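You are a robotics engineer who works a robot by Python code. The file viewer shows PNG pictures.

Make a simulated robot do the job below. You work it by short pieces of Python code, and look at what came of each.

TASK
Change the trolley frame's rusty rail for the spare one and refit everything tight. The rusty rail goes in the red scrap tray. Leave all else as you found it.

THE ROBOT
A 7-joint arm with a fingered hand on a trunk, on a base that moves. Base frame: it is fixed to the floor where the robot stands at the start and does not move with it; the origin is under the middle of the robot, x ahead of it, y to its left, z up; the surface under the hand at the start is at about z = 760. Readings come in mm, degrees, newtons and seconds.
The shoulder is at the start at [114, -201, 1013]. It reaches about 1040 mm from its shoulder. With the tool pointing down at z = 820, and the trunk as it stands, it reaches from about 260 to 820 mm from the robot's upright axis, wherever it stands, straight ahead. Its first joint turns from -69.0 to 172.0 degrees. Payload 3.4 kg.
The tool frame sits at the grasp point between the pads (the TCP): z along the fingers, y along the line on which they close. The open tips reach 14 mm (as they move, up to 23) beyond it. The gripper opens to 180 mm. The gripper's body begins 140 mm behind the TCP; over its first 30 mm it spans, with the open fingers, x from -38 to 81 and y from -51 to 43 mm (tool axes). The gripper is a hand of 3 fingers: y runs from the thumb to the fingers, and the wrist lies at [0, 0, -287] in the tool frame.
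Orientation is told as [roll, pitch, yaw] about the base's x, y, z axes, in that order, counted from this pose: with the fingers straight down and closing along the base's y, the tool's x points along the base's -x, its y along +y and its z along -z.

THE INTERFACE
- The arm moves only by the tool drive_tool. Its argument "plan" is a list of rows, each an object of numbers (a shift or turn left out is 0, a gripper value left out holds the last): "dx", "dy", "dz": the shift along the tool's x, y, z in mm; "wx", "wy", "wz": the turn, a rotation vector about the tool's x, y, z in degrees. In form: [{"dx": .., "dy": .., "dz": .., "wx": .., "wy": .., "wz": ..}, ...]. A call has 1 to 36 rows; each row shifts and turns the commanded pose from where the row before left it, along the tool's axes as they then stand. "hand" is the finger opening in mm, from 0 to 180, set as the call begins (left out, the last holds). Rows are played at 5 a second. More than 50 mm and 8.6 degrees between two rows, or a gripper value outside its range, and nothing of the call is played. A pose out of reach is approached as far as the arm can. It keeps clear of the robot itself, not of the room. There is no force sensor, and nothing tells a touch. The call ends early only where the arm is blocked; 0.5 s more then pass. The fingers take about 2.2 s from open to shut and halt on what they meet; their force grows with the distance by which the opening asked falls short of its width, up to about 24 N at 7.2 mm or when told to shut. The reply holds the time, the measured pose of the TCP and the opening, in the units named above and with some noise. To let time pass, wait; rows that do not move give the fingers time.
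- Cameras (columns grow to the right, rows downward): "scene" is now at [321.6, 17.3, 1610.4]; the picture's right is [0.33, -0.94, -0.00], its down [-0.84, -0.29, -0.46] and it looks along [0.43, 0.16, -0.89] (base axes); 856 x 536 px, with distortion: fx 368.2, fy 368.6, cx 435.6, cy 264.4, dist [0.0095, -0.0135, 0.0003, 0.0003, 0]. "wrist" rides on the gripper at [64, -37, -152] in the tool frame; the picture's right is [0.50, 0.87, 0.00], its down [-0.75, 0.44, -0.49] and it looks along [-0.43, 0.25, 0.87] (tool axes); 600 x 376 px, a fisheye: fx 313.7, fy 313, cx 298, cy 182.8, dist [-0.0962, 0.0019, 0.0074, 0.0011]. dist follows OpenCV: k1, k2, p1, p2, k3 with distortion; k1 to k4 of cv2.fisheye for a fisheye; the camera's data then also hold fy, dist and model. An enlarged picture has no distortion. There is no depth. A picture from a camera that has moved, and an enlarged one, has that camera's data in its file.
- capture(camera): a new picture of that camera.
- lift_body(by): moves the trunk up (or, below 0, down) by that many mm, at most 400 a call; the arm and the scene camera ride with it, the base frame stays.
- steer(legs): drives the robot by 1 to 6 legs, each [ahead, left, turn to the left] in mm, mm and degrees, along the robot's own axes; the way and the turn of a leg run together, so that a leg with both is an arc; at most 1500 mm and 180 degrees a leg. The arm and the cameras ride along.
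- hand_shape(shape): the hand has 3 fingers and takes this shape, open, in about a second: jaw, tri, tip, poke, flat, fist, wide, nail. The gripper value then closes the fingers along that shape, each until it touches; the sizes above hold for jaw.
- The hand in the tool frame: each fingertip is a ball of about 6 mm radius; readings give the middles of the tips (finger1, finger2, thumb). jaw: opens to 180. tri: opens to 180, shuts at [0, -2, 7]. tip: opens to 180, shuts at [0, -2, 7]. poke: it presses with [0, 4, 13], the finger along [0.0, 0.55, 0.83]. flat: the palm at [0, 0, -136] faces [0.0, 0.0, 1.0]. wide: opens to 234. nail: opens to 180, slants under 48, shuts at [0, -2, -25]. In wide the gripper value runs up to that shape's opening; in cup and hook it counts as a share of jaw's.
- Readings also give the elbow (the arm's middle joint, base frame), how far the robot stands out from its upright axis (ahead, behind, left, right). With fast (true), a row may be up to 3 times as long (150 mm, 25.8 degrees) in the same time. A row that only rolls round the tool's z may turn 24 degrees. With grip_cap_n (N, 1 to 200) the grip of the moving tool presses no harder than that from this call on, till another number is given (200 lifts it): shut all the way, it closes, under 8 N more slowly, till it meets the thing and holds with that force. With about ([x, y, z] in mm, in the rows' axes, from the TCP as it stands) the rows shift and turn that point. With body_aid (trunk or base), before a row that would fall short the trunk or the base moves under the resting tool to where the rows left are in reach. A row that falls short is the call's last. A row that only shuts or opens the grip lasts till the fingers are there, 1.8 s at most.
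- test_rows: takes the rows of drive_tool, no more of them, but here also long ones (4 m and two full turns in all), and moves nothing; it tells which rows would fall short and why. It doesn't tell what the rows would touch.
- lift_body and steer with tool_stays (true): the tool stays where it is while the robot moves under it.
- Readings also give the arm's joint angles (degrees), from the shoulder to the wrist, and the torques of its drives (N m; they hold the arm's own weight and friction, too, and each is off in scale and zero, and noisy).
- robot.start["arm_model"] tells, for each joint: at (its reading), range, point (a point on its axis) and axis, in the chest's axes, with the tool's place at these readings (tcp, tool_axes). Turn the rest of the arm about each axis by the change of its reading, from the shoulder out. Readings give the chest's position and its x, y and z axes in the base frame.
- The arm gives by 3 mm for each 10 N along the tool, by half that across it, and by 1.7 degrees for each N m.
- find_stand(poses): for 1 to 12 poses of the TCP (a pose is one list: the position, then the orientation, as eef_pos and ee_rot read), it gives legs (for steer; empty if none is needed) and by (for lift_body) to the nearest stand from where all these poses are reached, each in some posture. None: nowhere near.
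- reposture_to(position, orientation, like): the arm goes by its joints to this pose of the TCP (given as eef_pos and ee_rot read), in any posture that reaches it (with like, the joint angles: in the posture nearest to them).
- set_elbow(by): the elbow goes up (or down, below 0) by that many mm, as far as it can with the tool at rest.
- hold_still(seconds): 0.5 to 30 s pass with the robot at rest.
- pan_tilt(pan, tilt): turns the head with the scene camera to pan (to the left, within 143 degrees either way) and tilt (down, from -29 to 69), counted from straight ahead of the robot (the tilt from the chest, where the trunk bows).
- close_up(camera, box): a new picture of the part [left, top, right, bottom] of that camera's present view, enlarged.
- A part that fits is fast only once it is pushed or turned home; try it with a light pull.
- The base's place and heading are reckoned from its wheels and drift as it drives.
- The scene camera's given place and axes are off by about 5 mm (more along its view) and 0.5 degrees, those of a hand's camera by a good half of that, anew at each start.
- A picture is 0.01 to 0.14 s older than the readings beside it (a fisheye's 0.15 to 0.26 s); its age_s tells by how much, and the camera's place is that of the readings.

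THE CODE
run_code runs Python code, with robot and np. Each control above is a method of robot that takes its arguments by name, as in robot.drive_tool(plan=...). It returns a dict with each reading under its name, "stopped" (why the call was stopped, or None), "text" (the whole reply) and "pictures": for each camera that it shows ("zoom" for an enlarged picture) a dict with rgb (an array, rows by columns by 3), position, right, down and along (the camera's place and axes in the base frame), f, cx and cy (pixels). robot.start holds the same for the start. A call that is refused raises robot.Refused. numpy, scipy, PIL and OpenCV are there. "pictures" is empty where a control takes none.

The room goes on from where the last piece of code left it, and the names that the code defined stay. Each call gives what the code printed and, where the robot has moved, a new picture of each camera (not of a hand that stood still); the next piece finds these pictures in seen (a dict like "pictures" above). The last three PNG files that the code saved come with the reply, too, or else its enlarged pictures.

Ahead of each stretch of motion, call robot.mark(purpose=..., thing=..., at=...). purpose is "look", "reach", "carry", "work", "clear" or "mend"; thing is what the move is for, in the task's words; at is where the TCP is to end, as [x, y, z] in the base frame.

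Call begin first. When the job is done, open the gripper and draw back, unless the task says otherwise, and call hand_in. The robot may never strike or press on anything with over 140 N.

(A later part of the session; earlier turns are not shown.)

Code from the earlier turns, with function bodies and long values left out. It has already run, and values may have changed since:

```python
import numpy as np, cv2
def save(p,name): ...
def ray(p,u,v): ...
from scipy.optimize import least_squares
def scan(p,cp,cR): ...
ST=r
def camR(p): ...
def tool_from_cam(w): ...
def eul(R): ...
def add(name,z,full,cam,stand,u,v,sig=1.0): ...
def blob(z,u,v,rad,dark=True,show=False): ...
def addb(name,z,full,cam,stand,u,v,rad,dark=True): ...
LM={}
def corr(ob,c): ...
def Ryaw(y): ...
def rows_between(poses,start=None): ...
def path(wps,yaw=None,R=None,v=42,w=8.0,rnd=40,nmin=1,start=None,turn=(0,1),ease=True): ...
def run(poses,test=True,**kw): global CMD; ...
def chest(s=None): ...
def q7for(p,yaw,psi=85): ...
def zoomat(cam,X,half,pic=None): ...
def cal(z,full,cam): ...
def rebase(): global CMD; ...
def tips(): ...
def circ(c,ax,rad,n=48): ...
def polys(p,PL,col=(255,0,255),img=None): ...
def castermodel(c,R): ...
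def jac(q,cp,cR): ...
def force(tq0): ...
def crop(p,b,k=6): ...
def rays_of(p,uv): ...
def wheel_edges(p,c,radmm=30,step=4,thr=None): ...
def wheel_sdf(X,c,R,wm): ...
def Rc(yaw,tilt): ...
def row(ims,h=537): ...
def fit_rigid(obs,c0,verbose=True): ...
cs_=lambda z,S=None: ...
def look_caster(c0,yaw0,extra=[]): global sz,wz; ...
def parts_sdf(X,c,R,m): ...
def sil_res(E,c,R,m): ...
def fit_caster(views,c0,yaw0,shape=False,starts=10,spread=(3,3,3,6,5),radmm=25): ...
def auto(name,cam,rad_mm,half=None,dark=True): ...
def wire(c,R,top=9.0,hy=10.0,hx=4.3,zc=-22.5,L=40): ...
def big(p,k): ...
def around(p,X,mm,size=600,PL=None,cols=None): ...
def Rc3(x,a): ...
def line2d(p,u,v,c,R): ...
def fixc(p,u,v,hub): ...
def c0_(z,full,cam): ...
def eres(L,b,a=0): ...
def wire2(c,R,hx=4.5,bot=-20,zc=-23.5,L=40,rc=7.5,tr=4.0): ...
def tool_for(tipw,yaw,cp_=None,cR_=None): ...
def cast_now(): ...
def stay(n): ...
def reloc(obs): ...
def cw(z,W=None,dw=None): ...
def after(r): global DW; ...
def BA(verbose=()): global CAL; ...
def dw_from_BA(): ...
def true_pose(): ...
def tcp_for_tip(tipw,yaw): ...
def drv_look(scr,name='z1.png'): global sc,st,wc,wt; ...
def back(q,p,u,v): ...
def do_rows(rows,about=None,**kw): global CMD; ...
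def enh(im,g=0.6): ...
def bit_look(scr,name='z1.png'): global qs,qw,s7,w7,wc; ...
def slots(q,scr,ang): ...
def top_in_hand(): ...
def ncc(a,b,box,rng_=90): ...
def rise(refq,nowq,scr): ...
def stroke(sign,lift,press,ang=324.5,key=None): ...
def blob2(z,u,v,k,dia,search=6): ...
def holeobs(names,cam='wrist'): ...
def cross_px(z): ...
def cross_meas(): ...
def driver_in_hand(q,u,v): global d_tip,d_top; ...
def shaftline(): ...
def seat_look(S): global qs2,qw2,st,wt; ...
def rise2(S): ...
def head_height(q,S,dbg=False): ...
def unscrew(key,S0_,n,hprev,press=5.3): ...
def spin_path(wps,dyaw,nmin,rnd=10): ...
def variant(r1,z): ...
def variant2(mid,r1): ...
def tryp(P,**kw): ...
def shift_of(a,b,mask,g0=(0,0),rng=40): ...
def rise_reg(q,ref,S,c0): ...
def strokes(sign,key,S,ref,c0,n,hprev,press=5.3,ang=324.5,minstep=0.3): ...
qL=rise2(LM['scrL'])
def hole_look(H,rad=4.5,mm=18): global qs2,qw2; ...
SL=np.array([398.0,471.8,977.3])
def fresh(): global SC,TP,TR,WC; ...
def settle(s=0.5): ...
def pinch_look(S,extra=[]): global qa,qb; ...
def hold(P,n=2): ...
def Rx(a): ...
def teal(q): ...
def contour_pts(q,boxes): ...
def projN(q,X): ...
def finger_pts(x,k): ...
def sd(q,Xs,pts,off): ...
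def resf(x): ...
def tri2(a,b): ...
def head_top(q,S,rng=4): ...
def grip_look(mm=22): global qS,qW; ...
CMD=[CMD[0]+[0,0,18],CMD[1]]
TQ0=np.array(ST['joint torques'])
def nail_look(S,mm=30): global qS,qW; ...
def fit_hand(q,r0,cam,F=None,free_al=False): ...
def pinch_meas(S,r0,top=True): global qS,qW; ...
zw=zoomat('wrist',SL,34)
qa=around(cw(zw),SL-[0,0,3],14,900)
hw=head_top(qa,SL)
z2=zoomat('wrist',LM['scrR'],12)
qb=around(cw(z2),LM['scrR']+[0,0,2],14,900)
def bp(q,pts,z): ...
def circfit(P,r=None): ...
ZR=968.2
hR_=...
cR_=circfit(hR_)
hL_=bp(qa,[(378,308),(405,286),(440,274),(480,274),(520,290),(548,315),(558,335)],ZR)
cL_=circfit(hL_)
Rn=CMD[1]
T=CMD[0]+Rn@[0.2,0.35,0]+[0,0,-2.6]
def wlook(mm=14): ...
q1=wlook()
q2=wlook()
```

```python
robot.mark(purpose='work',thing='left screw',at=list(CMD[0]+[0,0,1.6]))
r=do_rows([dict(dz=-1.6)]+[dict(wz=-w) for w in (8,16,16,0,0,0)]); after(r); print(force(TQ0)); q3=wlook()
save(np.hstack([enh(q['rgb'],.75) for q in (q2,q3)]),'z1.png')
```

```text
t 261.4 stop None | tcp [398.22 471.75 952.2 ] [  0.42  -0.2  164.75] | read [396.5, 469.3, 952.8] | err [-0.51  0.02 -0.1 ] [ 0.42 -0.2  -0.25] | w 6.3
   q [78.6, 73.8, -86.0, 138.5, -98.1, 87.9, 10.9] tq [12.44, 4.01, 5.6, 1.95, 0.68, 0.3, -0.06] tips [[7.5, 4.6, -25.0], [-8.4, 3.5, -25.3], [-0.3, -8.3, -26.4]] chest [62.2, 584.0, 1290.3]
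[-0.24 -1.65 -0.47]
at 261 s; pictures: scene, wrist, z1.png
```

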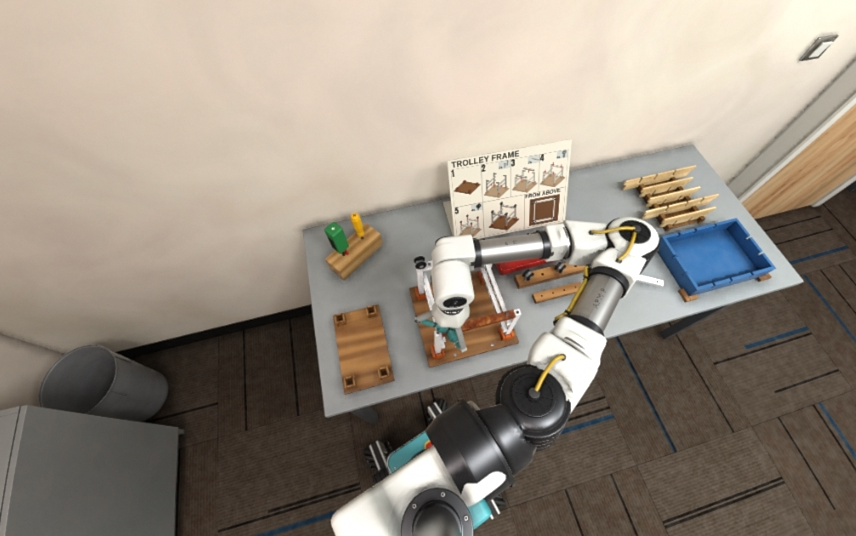

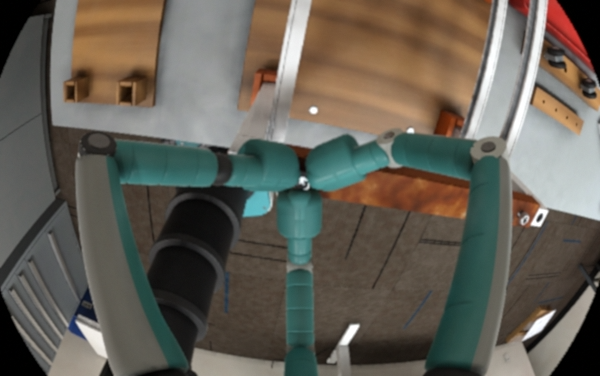

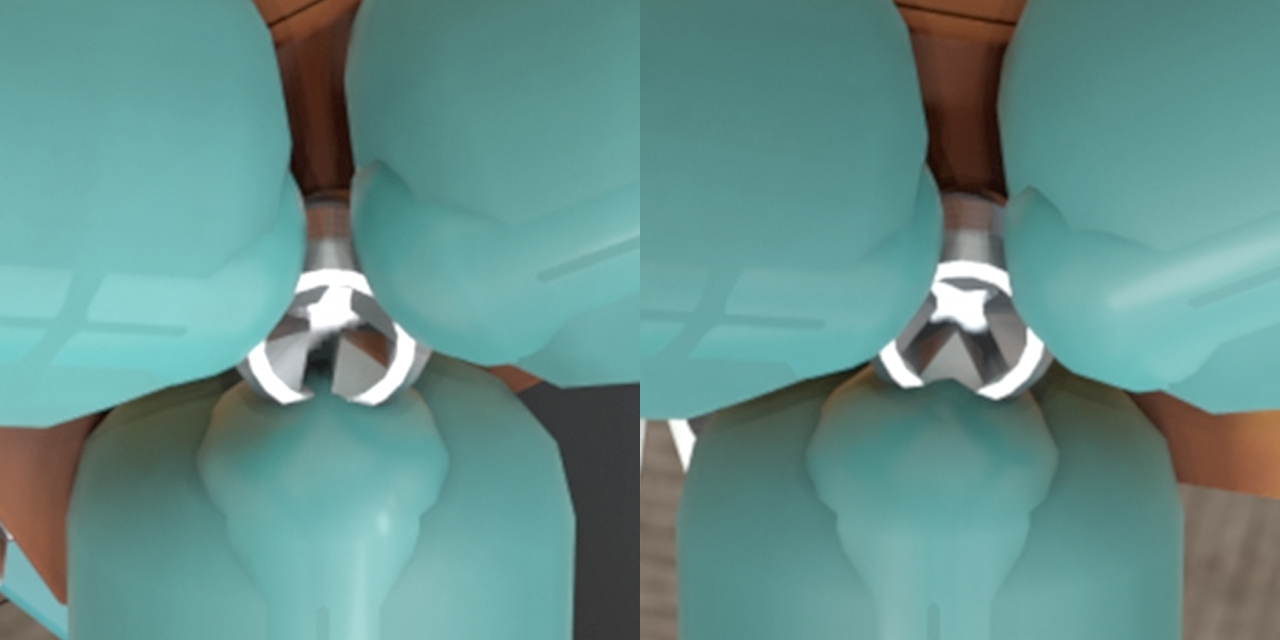

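```python
r=do_rows([dict(dz=0.6),dict(dz=0),dict(dz=0)],hand=0,grip_cap_n=16); after(r); print(force(TQ0)); q4=wlook()
r=do_rows([dict(wz=-w) for w in (8,16,16,0,0,0)]); after(r); print(force(TQ0)); q5=wlook()
save(np.hstack([enh(q['rgb'],.75) for q in (q3,q4,q5)]),'z1.png')
```

```text
t 262.3 stop None | tcp [397.86 469.46 952.29] [  0.5   -0.24 164.69] | read [396.6, 468.9, 952.4] | err [-0.87 -2.28  0.59] [ 0.5  -0.24 -0.31] | w 5.3
   q [78.5, 73.8, -86.0, 138.5, -98.1, 87.9, 10.9] tq [11.54, 3.13, 4.8, 2.22, 1.34, 0.2, -0.16] tips [[6.2, 3.2, -26.8], [-6.6, 4.5, -26.8], [-0.3, -8.3, -26.4]] chest [62.4, 584.0, 1290.3]
[-2.54 -1.11 -1.43]
t 263.7 stop None | tcp [400.08 471.69 953.15] [   0.14   -0.14 -154.77] | read [398.0, 472.1, 955.4] | err [ 1.35 -0.05  1.45] [ 0.14 -0.14  0.23] | w 5.3
   q [80.8, 73.7, -87.9, 138.5, -97.7, 87.5, -29.4] tq [9.93, 3.59, 3.56, 2.1, 0.86, 0.92, -0.12] tips [[4.9, 0.5, -26.7], [-6.1, 4.0, -25.8], [-0.3, -4.2, -29.2]] chest [60.8, 584.4, 1289.9]
[-2.16 -3.63 -5.71]
at 264 s; pictures: scene, wrist, z1.png
```

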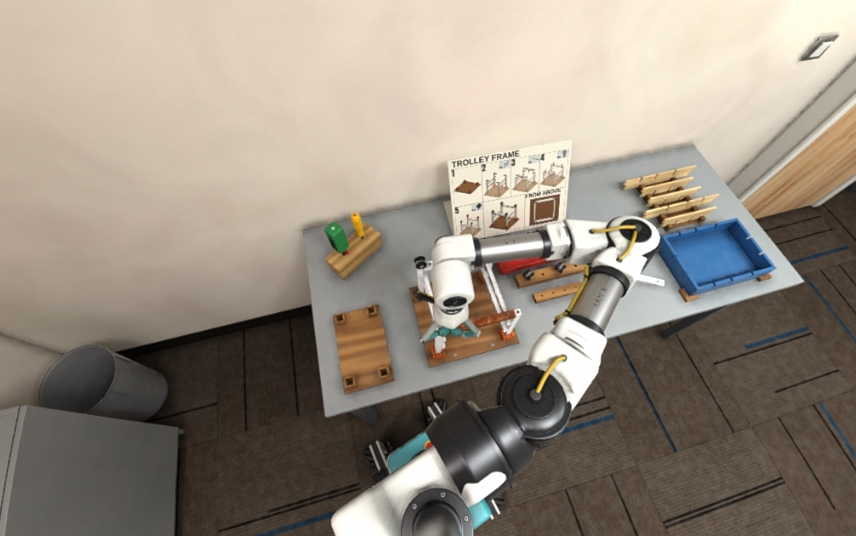

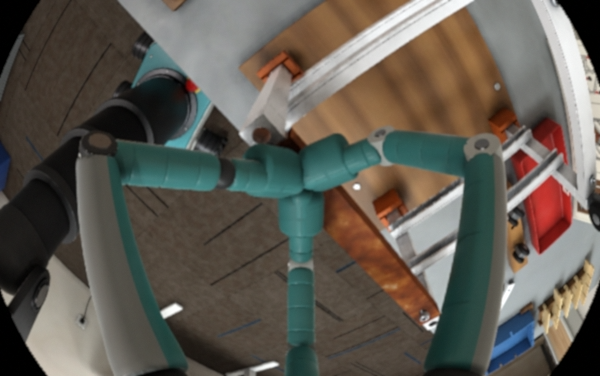

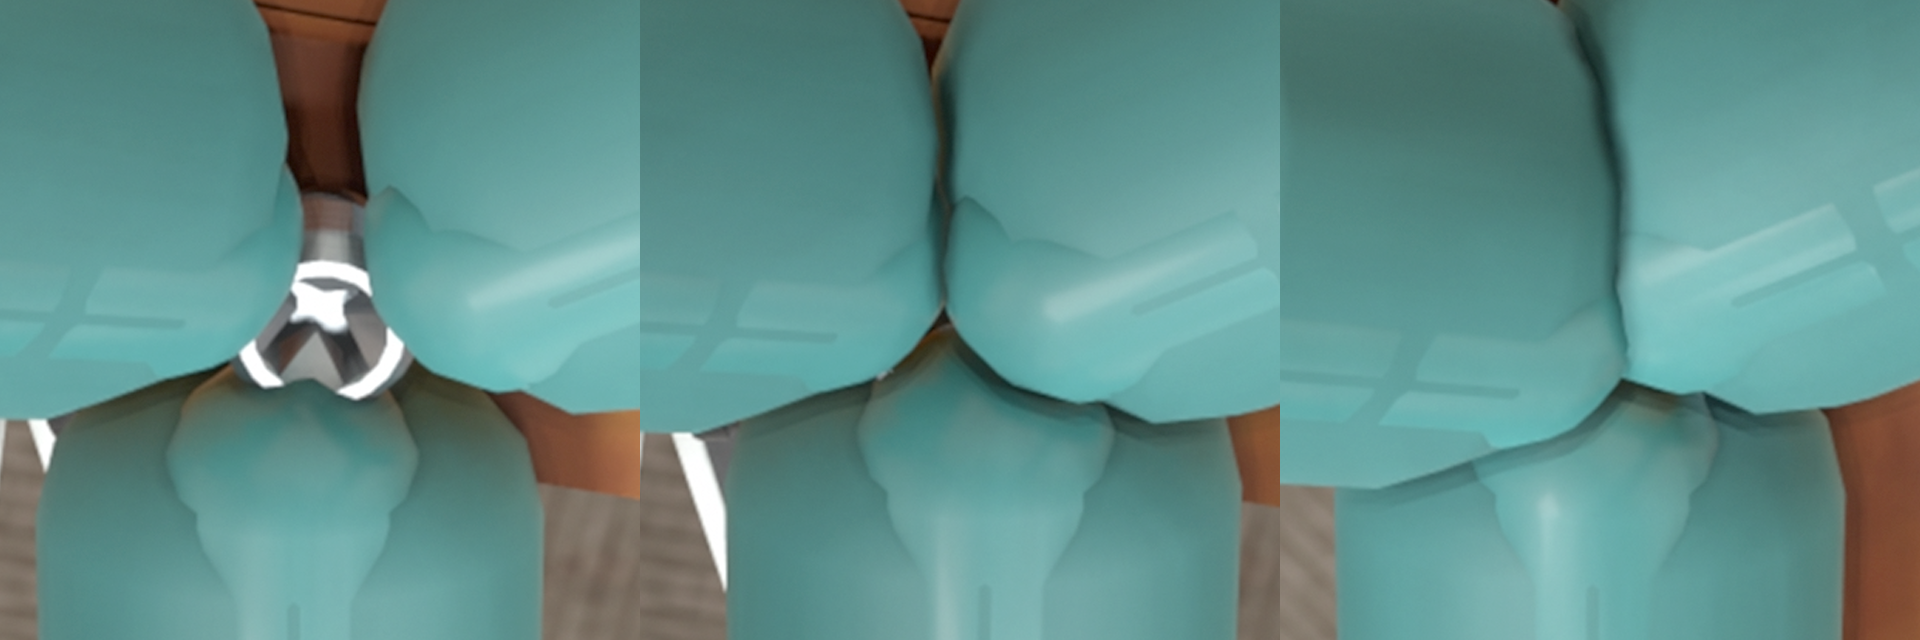

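```python
robot.mark(purpose='clear',thing='left screw',at=list(CMD[0]+[0,0,22]))
c=CMD[0].copy(); Rn=CMD[1]
robot.drive_tool(plan=[dict(dz=-1),dict(dz=-1)],hand=20,grip_cap_n=200); CMD=[c+[0,0,2],Rn]
SR=np.array([409.8,312.0,977.0]); T=np.array([410.5,312.3,965.])
robot.mark(purpose='reach',thing='right screw',at=[410,312,952])
P=path([c+[0,0,26],T+[0,0,14],T],yaw=157,rnd=[14,10],turn=(0.12,0.9),v=35)
r=run(hold(P,3),hand=20); TQ0=np.array(ST['joint torques'])
d=pinch_meas(SR,16.3)
qn2=rise2(LM['scrL']); save(np.hstack([enh(q['rgb'],.8)[100:700,100:700] for q in (qL,qn2)]),'z2.png'); print(head_height(qn2,LM['scrL']))
```

```text
t 268.1 stop None | tcp [409.06 312.32 966.21] [ -0.2   -0.03 156.92] | read [409.1, 310.9, 966.4] | err [-1.44  0.02  1.21] [-0.2  -0.03 -0.08] | w 20.2
   q [81.8, 107.6, -88.9, 136.0, -93.7, 82.8, -17.4] tq [3.81, 2.58, 6.41, 0.76, 0.9, -0.06, -0.13] tips [[14.2, 7.4, -25.3], [-14.0, 8.4, -24.5], [-0.4, -15.8, -25.2]] chest [61.1, 583.3, 1289.1]
fit [-0.13 -2.57 16.3  76.42] [-0.79  0.89 16.13 73.  ] | balls [409.68 312.32 987.52] 0.12 | top [409.55 312.33 976.71] 0.31 | balls-top [ 0.13 -0.02 10.81]
(10.06, array([415., 361.]), array([10.25, 10.15, 10.1 , 10.3 , 10.2 ]))
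at 268 s; pictures: scene, wrist, z1.png, z2.png
```

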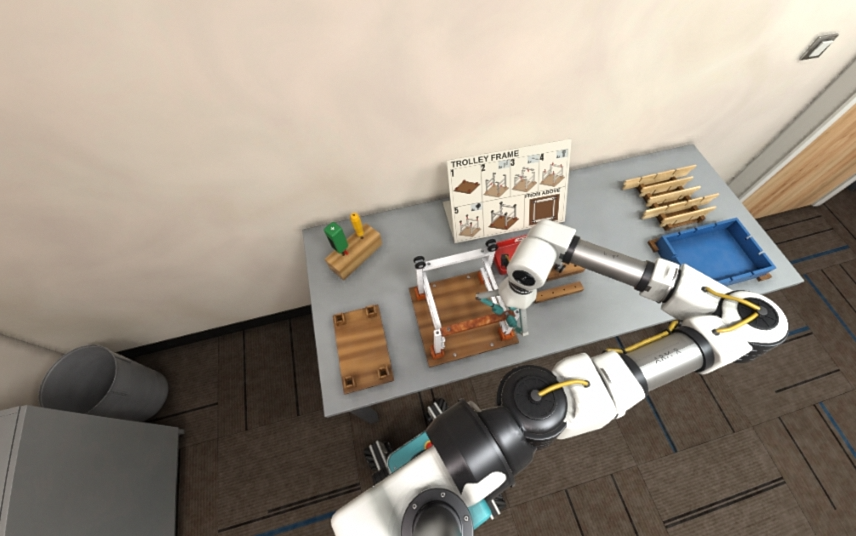

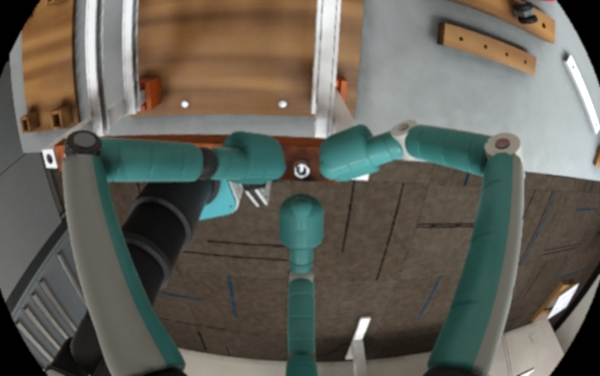

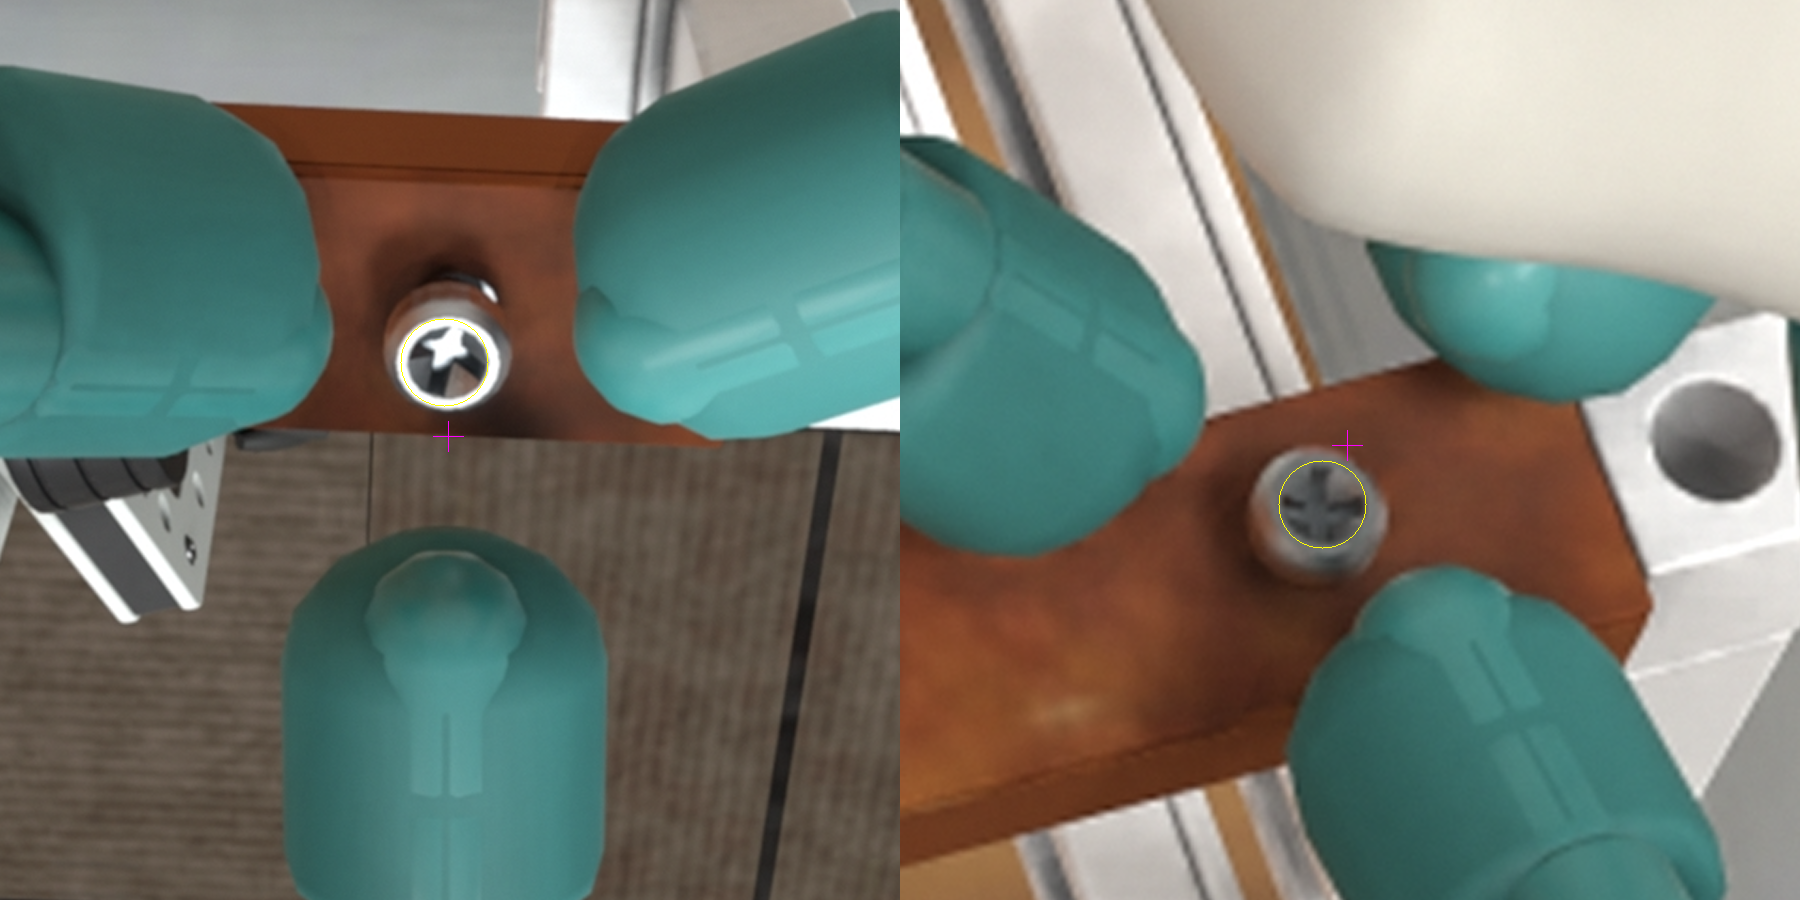

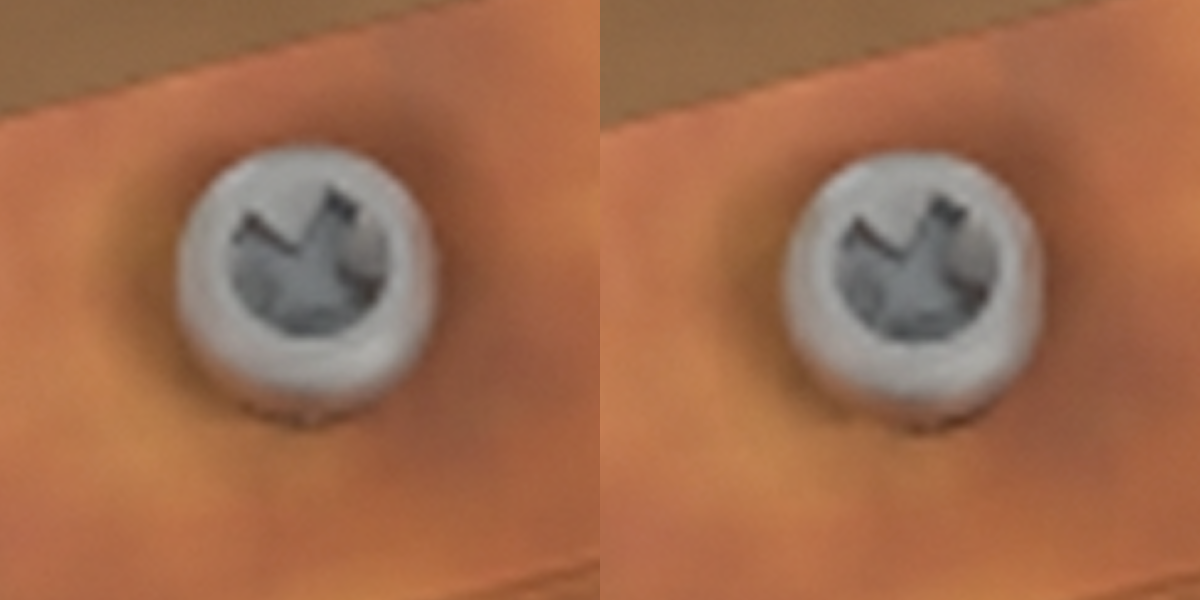

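```python
Rn=CMD[1]; c=CMD[0]+[-0.1,0,0]
robot.mark(purpose='reach',thing='right screw',at=[410,312,952])
r=run(hold([(c+[0,0,-z],Rn) for z in (3,7,10.5,12.5,13.6)],3),hand=15); print(force(TQ0))
d=pinch_meas(SR,13.7); q1=wlook()
if -4.5<d[2]<-1.2 and np.linalg.norm(d[:2])<1.3:
    r=run(stay(3),hand=0,grip_cap_n=5); settle(); print(force(TQ0)); q2=wlook()
    save(np.hstack([enh(q['rgb'],.75) for q in (q1,q2)]),'z2.png')
```

```text
t 270.0 stop None | tcp [409.31 312.42 953.08] [ -0.17  -0.08 156.83] | read [407.6, 311.0, 954.0] | err [-1.09  0.12  1.68] [-0.17 -0.08 -0.17] | w 15.6
   q [80.6, 107.3, -90.3, 135.7, -95.4, 80.6, -17.2] tq [3.32, 3.74, 5.54, 0.94, 0.62, -0.24, -0.13] tips [[11.3, 7.5, -25.4], [-12.1, 6.6, -25.1], [-0.2, -12.7, -26.2]] chest [60.8, 583.5, 1289.2]
[ 0.38  0.39 -3.81]
fit [ 0.21 -2.43 13.12 73.  ] [-0.47  1.19 13.12 73.01] | balls [409.66 312.07 974.14] 0.06 | top [409.76 312.   975.94] 0.02 | balls-top [-0.1   0.07 -1.79]
t 271.2 stop None | tcp [409.33 312.41 952.68] [ -0.07  -0.11 156.81] | read [407.6, 311.0, 953.6] | err [-1.07  0.11  1.28] [-0.07 -0.11 -0.19] | w 7.3
   q [80.6, 107.2, -90.4, 135.6, -95.4, 80.7, -17.1] tq [3.37, 3.36, 5.42, 1.08, 0.71, 0.09, -0.11] tips [[7.6, 4.0, -25.7], [-8.6, 4.1, -25.4], [0.4, -9.5, -25.5]] chest [61.0, 583.8, 1289.2]
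t 271.7 stop None | tcp [409.28 312.32 952.7 ] [ -0.06  -0.13 156.81] | read [407.6, 311.0, 953.6] | err [-1.12  0.02  1.3 ] [-0.06 -0.13 -0.19] | w 7.3
   q [80.6, 107.2, -90.4, 135.6, -95.4, 80.7, -17.1] tq [3.72, 3.71, 5.51, 1.32, 0.69, 0.0, -0.07] tips [[7.6, 4.0, -25.7], [-8.6, 4.1, -25.4], [0.4, -9.5, -25.5]] chest [61.0, 583.7, 1289.2]
[-0.29 -0.11 -2.87]
at 272 s; pictures: scene, wrist, z1.png, z2.png
```

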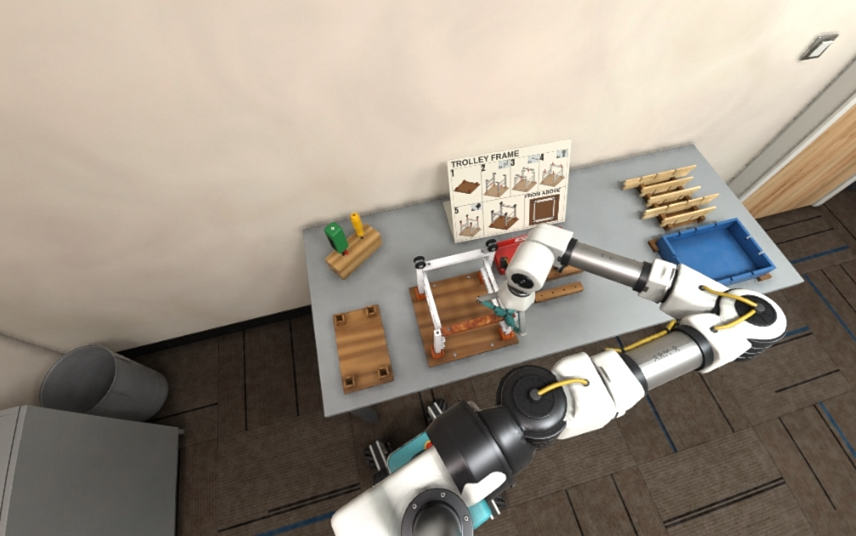

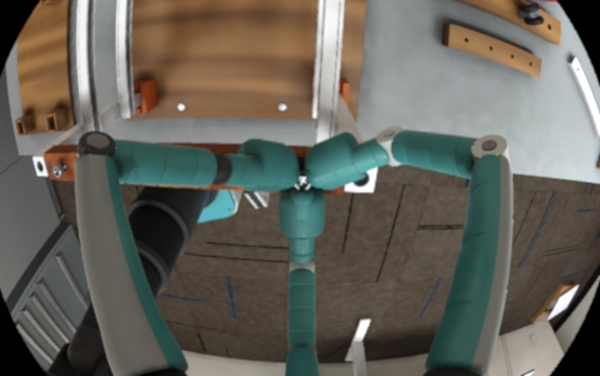

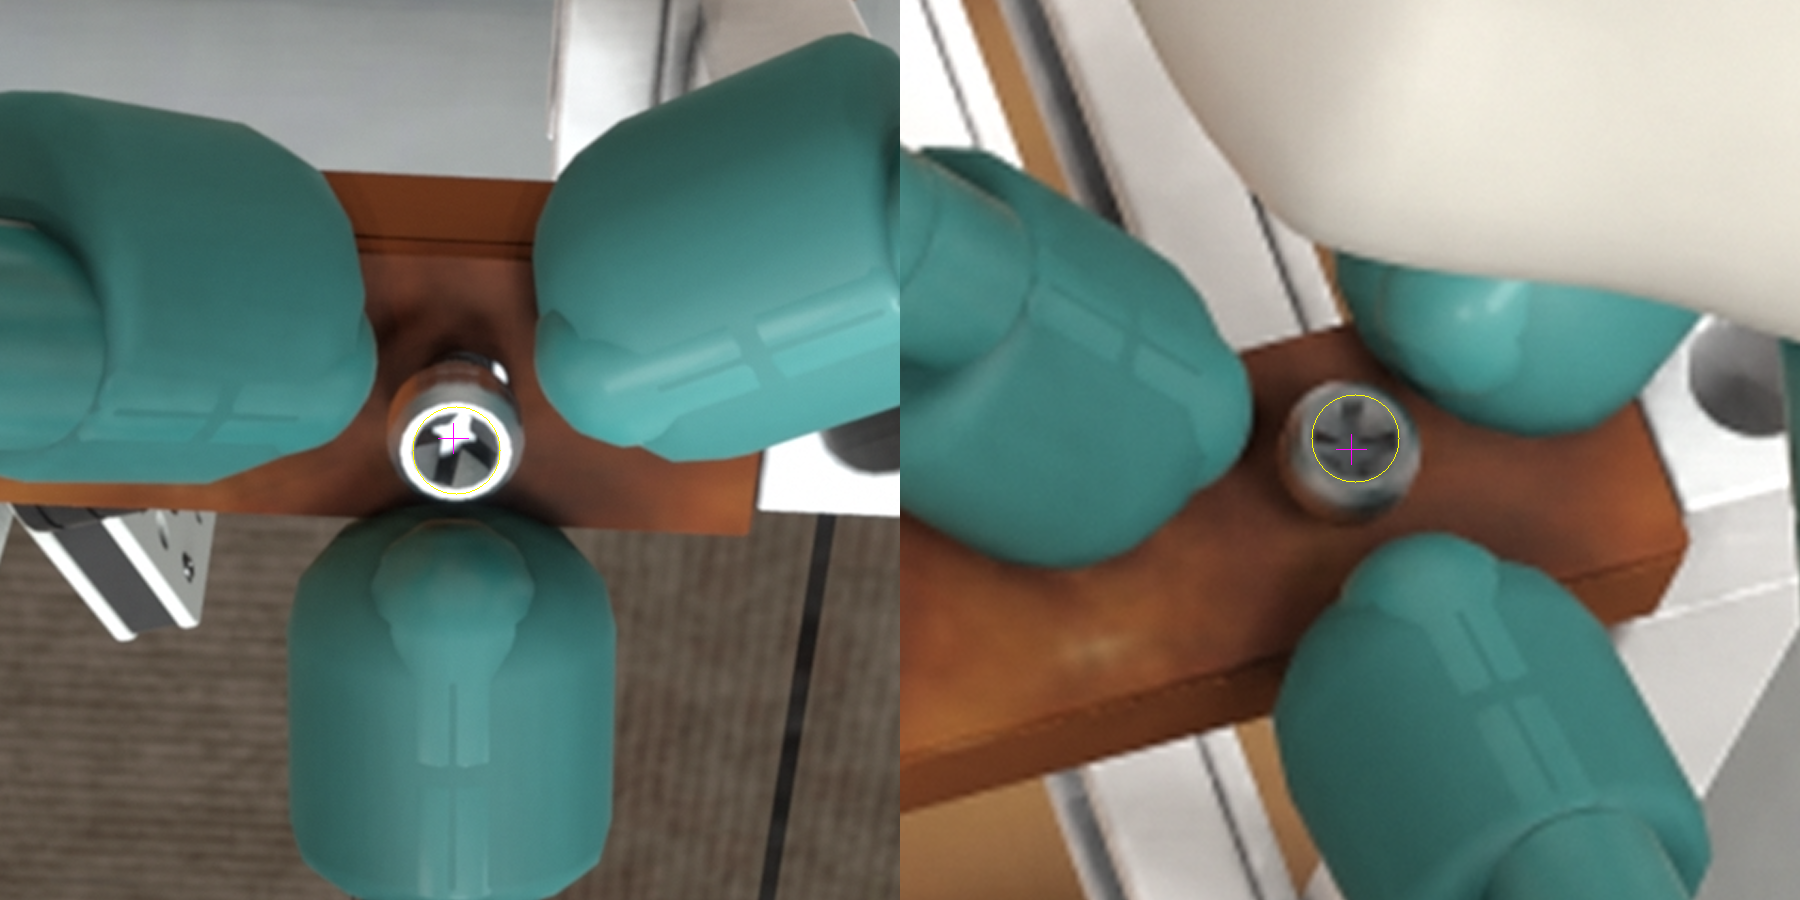

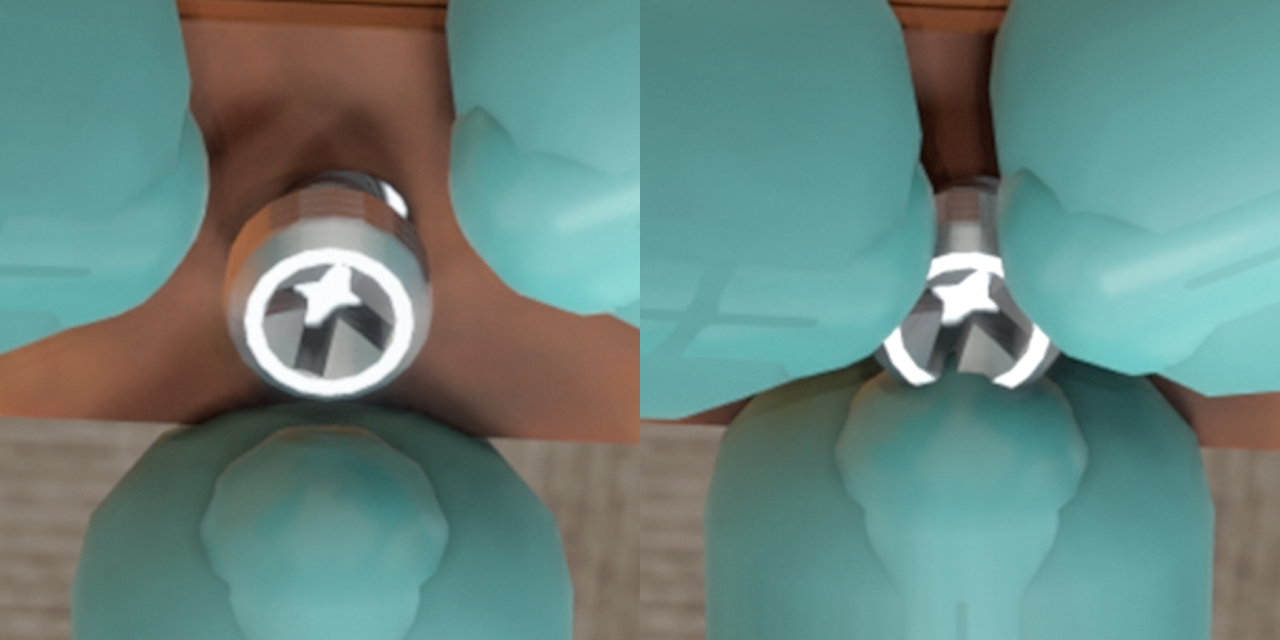

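```python
robot.mark(purpose='carry',thing='right screw',at=list(CMD[0]+[0,0,7]))
c=CMD[0].copy()
r=run(hold([(c+[0,0,3],Rn),(c+[0,0,7],Rn)],3)); print(force(TQ0)); q3=wlook()
X=TP+TR@[0,0,-18]; q4=around(cs_(zoomat('scene',X,12)),X,14,640)
save(np.hstack([enh(q['rgb'],.75) for q in (q2,q3,q4)]),'z1.png')
```

```text
t 272.8 stop None | tcp [408.08 311.3  958.65] [ -0.14  -0.12 156.96] | read [408.1, 311.3, 959.8] | err [-2.32 -1.    0.25] [-0.14 -0.12 -0.04] | w 6.2
   q [80.8, 107.6, -89.4, 136.0, -94.5, 81.6, -17.3] tq [4.23, 3.07, 6.36, 1.2, 0.84, -0.13, -0.05] tips [[7.1, 3.7, -26.5], [-6.7, 5.5, -25.8], [0.4, -8.1, -26.2]] chest [61.2, 583.5, 1289.1]
[ 0.13  0.17 -0.29]
at 273 s; pictures: scene, wrist, z1.png
```

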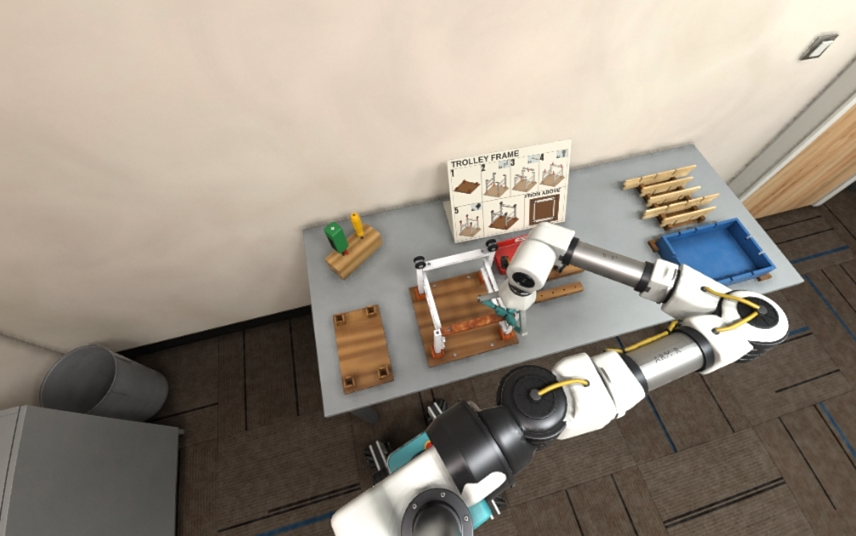

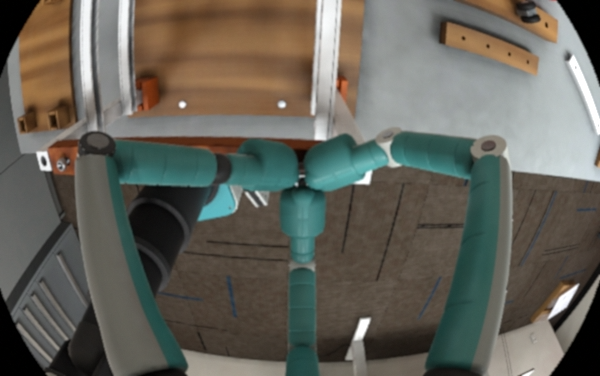

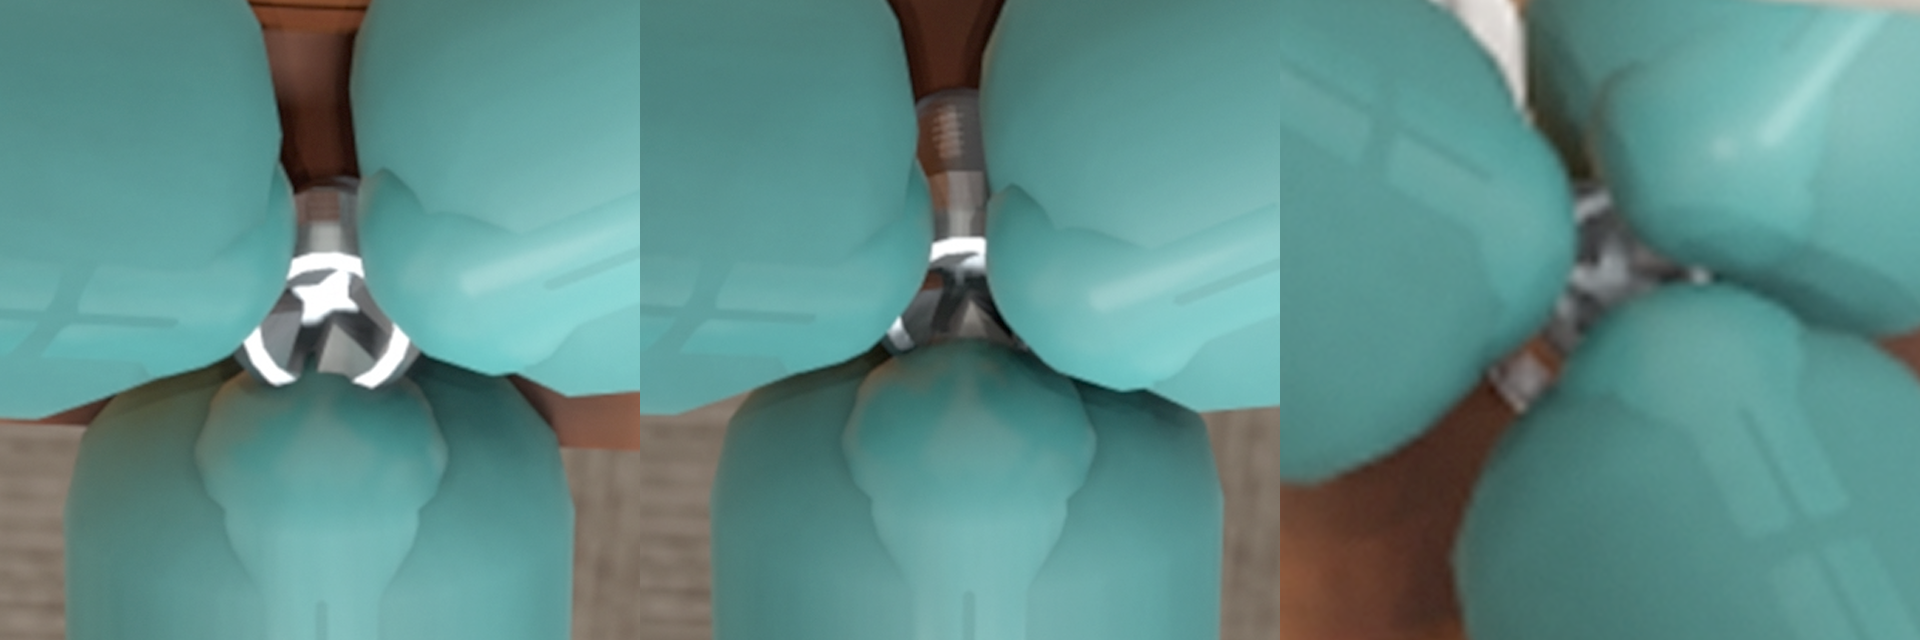

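```python
settle(1.5); q5=wlook()
X=TP+TR@[0,0,-18]; q6=around(cs_(zoomat('scene',X,12)),X,14,640)
save(np.hstack([enh(q['rgb'],.75) for q in (q3,q5,q6)]),'z1.png')
```

```text
t 274.3 stop None | tcp [408.24 311.32 958.52] [ -0.15  -0.11 156.97] | read [408.2, 311.4, 959.8] | err [-2.16 -0.98  0.12] [-0.15 -0.11 -0.03] | w 5.8
   q [80.8, 107.6, -89.4, 136.0, -94.5, 81.6, -17.3] tq [3.71, 3.18, 6.39, 1.16, 0.89, -0.17, -0.07] tips [[7.1, 3.7, -26.5], [-7.3, 4.5, -25.8], [0.4, -8.1, -26.2]] chest [61.2, 583.3, 1289.1]
at 274 s; pictures: scene, wrist, z1.png
```

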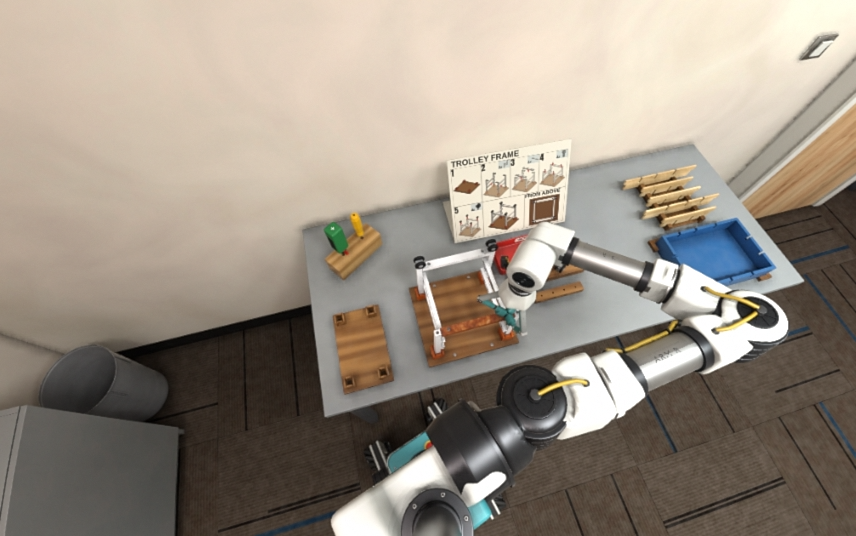

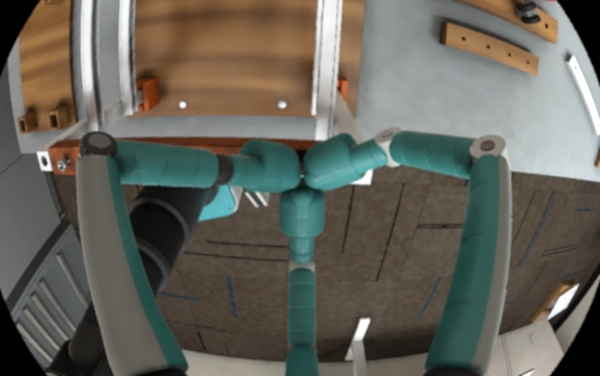

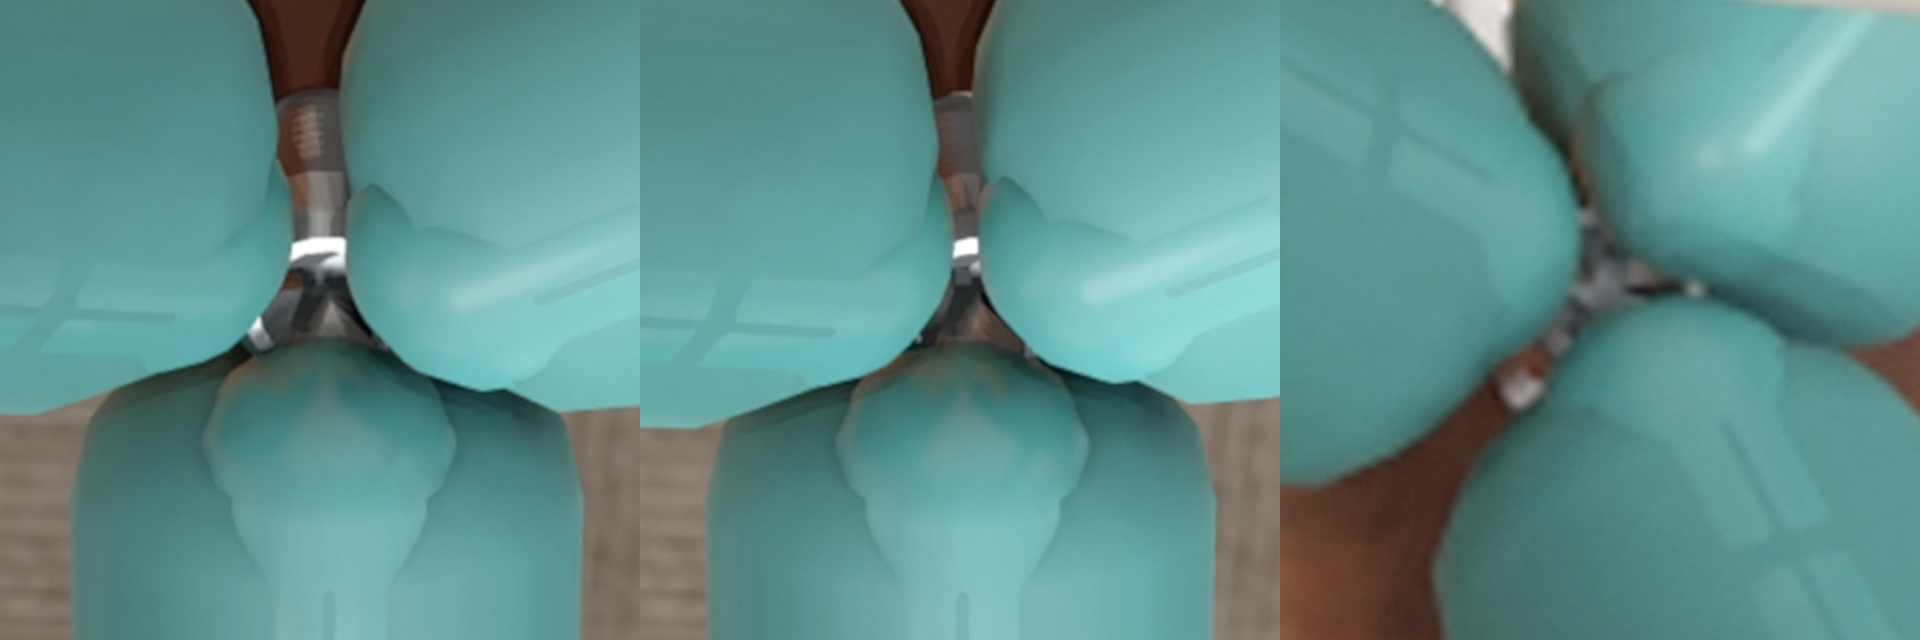

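```python
settle(2.0); q7_=wlook()
X=TP+TR@[0,0,-18]; q6=around(cs_(zoomat('scene',X,12)),X,14,640)
save(np.hstack([enh(q['rgb'],.75) for q in (q5,q7_,q6)]),'z1.png')
```

```text
t 276.3 stop None | tcp [408.24 311.32 958.52] [ -0.15  -0.11 156.97] | read [408.2, 311.4, 959.8] | err [-2.16 -0.98  0.12] [-0.15 -0.11 -0.03] | w 5.3
   q [80.8, 107.6, -89.4, 136.0, -94.5, 81.6, -17.3] tq [3.88, 3.34, 6.09, 1.17, 0.87, -0.18, -0.09] tips [[7.0, 4.0, -25.3], [-7.1, 4.0, -25.3], [0.4, -8.1, -26.2]] chest [61.2, 583.3, 1289.1]
at 276 s; pictures: scene, wrist, z1.png
```

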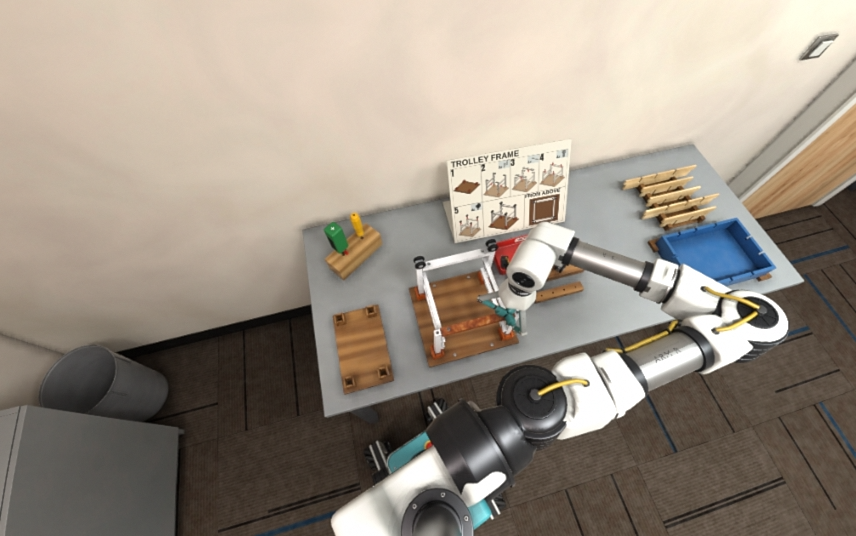

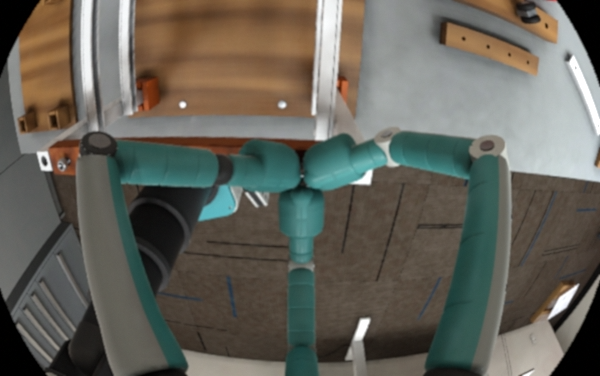

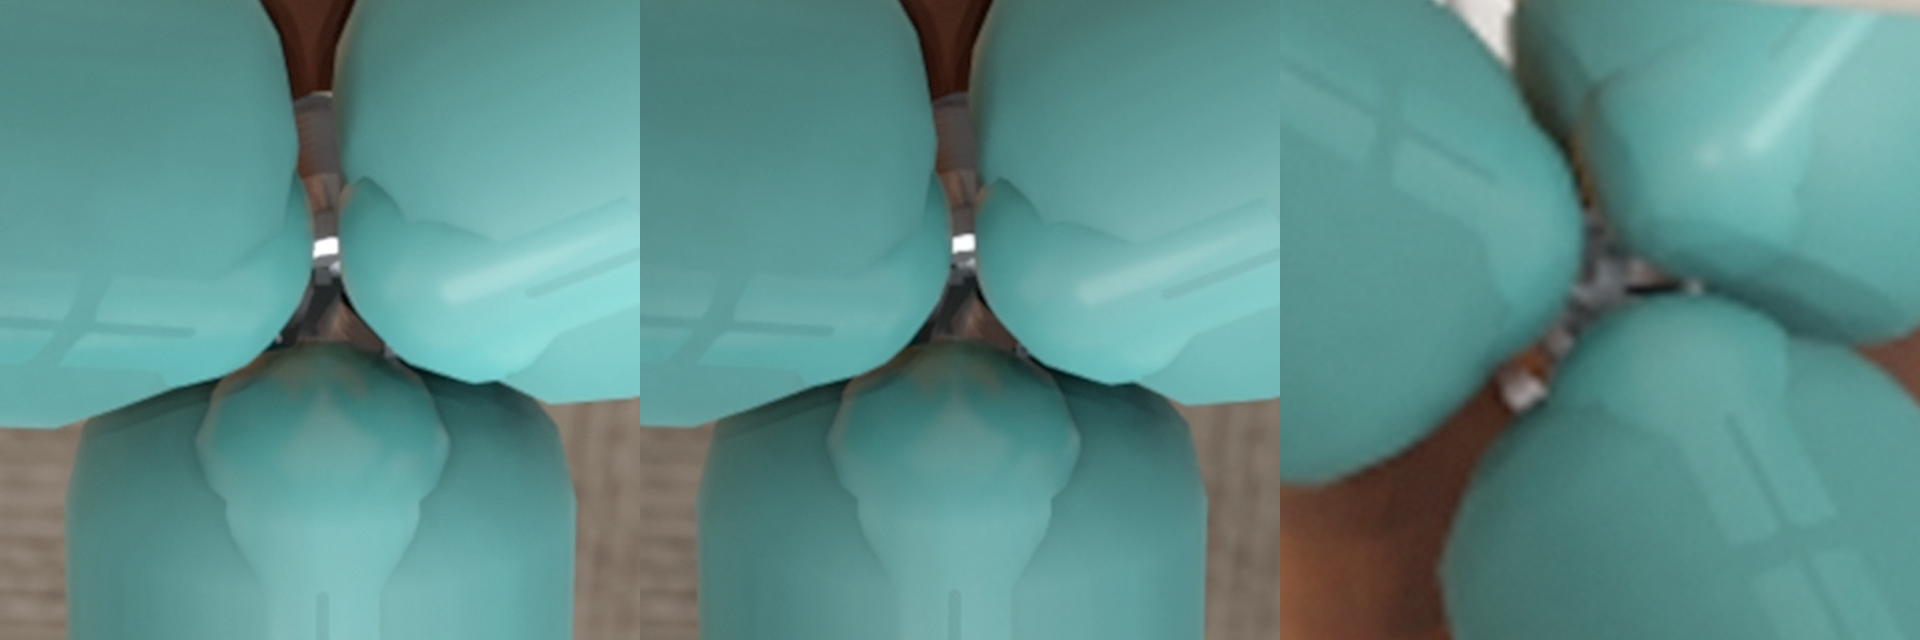

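```python
def ring_y(q):
    g=q['rgb'][150:330,290:350].min(2).astype(float); m=g>225; yy,xx=np.nonzero(m); 
    return (round(150+np.percentile(yy,8),1),round(290+xx.mean(),1),int(m.sum())) if m.sum()>5 else None
print(ring_y(q2),ring_y(q3),ring_y(q5),ring_y(q7_))
r=run(stay(2),grip_cap_n=3); qs_=[wlook()]
for i in range(2): settle(2.0); qs_.append(wlook())
print([ring_y(q) for q in qs_]); save(np.hstack([enh(q['rgb'],.75) for q in qs_]),'z1.png')
```

```text
(np.float64(258.0), np.float64(323.7), 2371) (np.float64(240.0), np.float64(318.6), 635) (np.float64(241.0), np.float64(325.9), 274) (np.float64(238.0), np.float64(323.5), 203)
t 277.1 stop None | tcp [408.35 311.32 958.52] [ -0.15  -0.1  156.96] | read [408.3, 311.4, 959.8] | err [-2.05 -0.98  0.12] [-0.15 -0.1  -0.04] | w 6.0
   q [80.8, 107.6, -89.4, 136.0, -94.5, 81.6, -17.3] tq [3.89, 2.97, 6.09, 1.38, 0.87, -0.14, -0.08] tips [[6.9, 3.3, -25.6], [-7.3, 3.8, -25.0], [0.2, -9.2, -26.2]] chest [61.3, 583.3, 1289.1]
t 279.1 stop None | tcp [408.23 311.32 958.53] [ -0.15  -0.11 156.97] | read [408.3, 311.4, 959.8] | err [-2.17 -0.98  0.13] [-0.15 -0.11 -0.03] | w 6.0
   q [80.8, 107.6, -89.4, 136.0, -94.5, 81.6, -17.3] tq [3.76, 3.42, 6.08, 1.15, 0.89, -0.12, -0.08] tips [[7.4, 3.9, -25.1], [-7.3, 3.8, -25.0], [0.5, -8.9, -25.6]] chest [61.2, 583.3, 1289.1]
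t 281.1 stop None | tcp [408.25 311.51 958.62] [ -0.15  -0.1  156.97] | read [408.2, 311.5, 959.9] | err [-2.15 -0.79  0.22] [-0.15 -0.1  -0.03] | w 4.2
   q [80.8, 107.6, -89.4, 136.0, -94.5, 81.6, -17.3] tq [3.83, 3.52, 6.12, 1.15, 0.76, -0.05, -0.08] tips [[6.9, 4.6, -25.3], [-6.6, 4.0, -24.7], [0.3, -7.6, -24.5]] chest [61.2, 583.5, 1289.1]
[(np.float64(224.0), np.float64(319.9), 405), (np.float64(226.5), np.float64(320.1), 632), (np.float64(219.0), np.float64(327.4), 882)]
at 281 s; pictures: scene, wrist, z1.png
```

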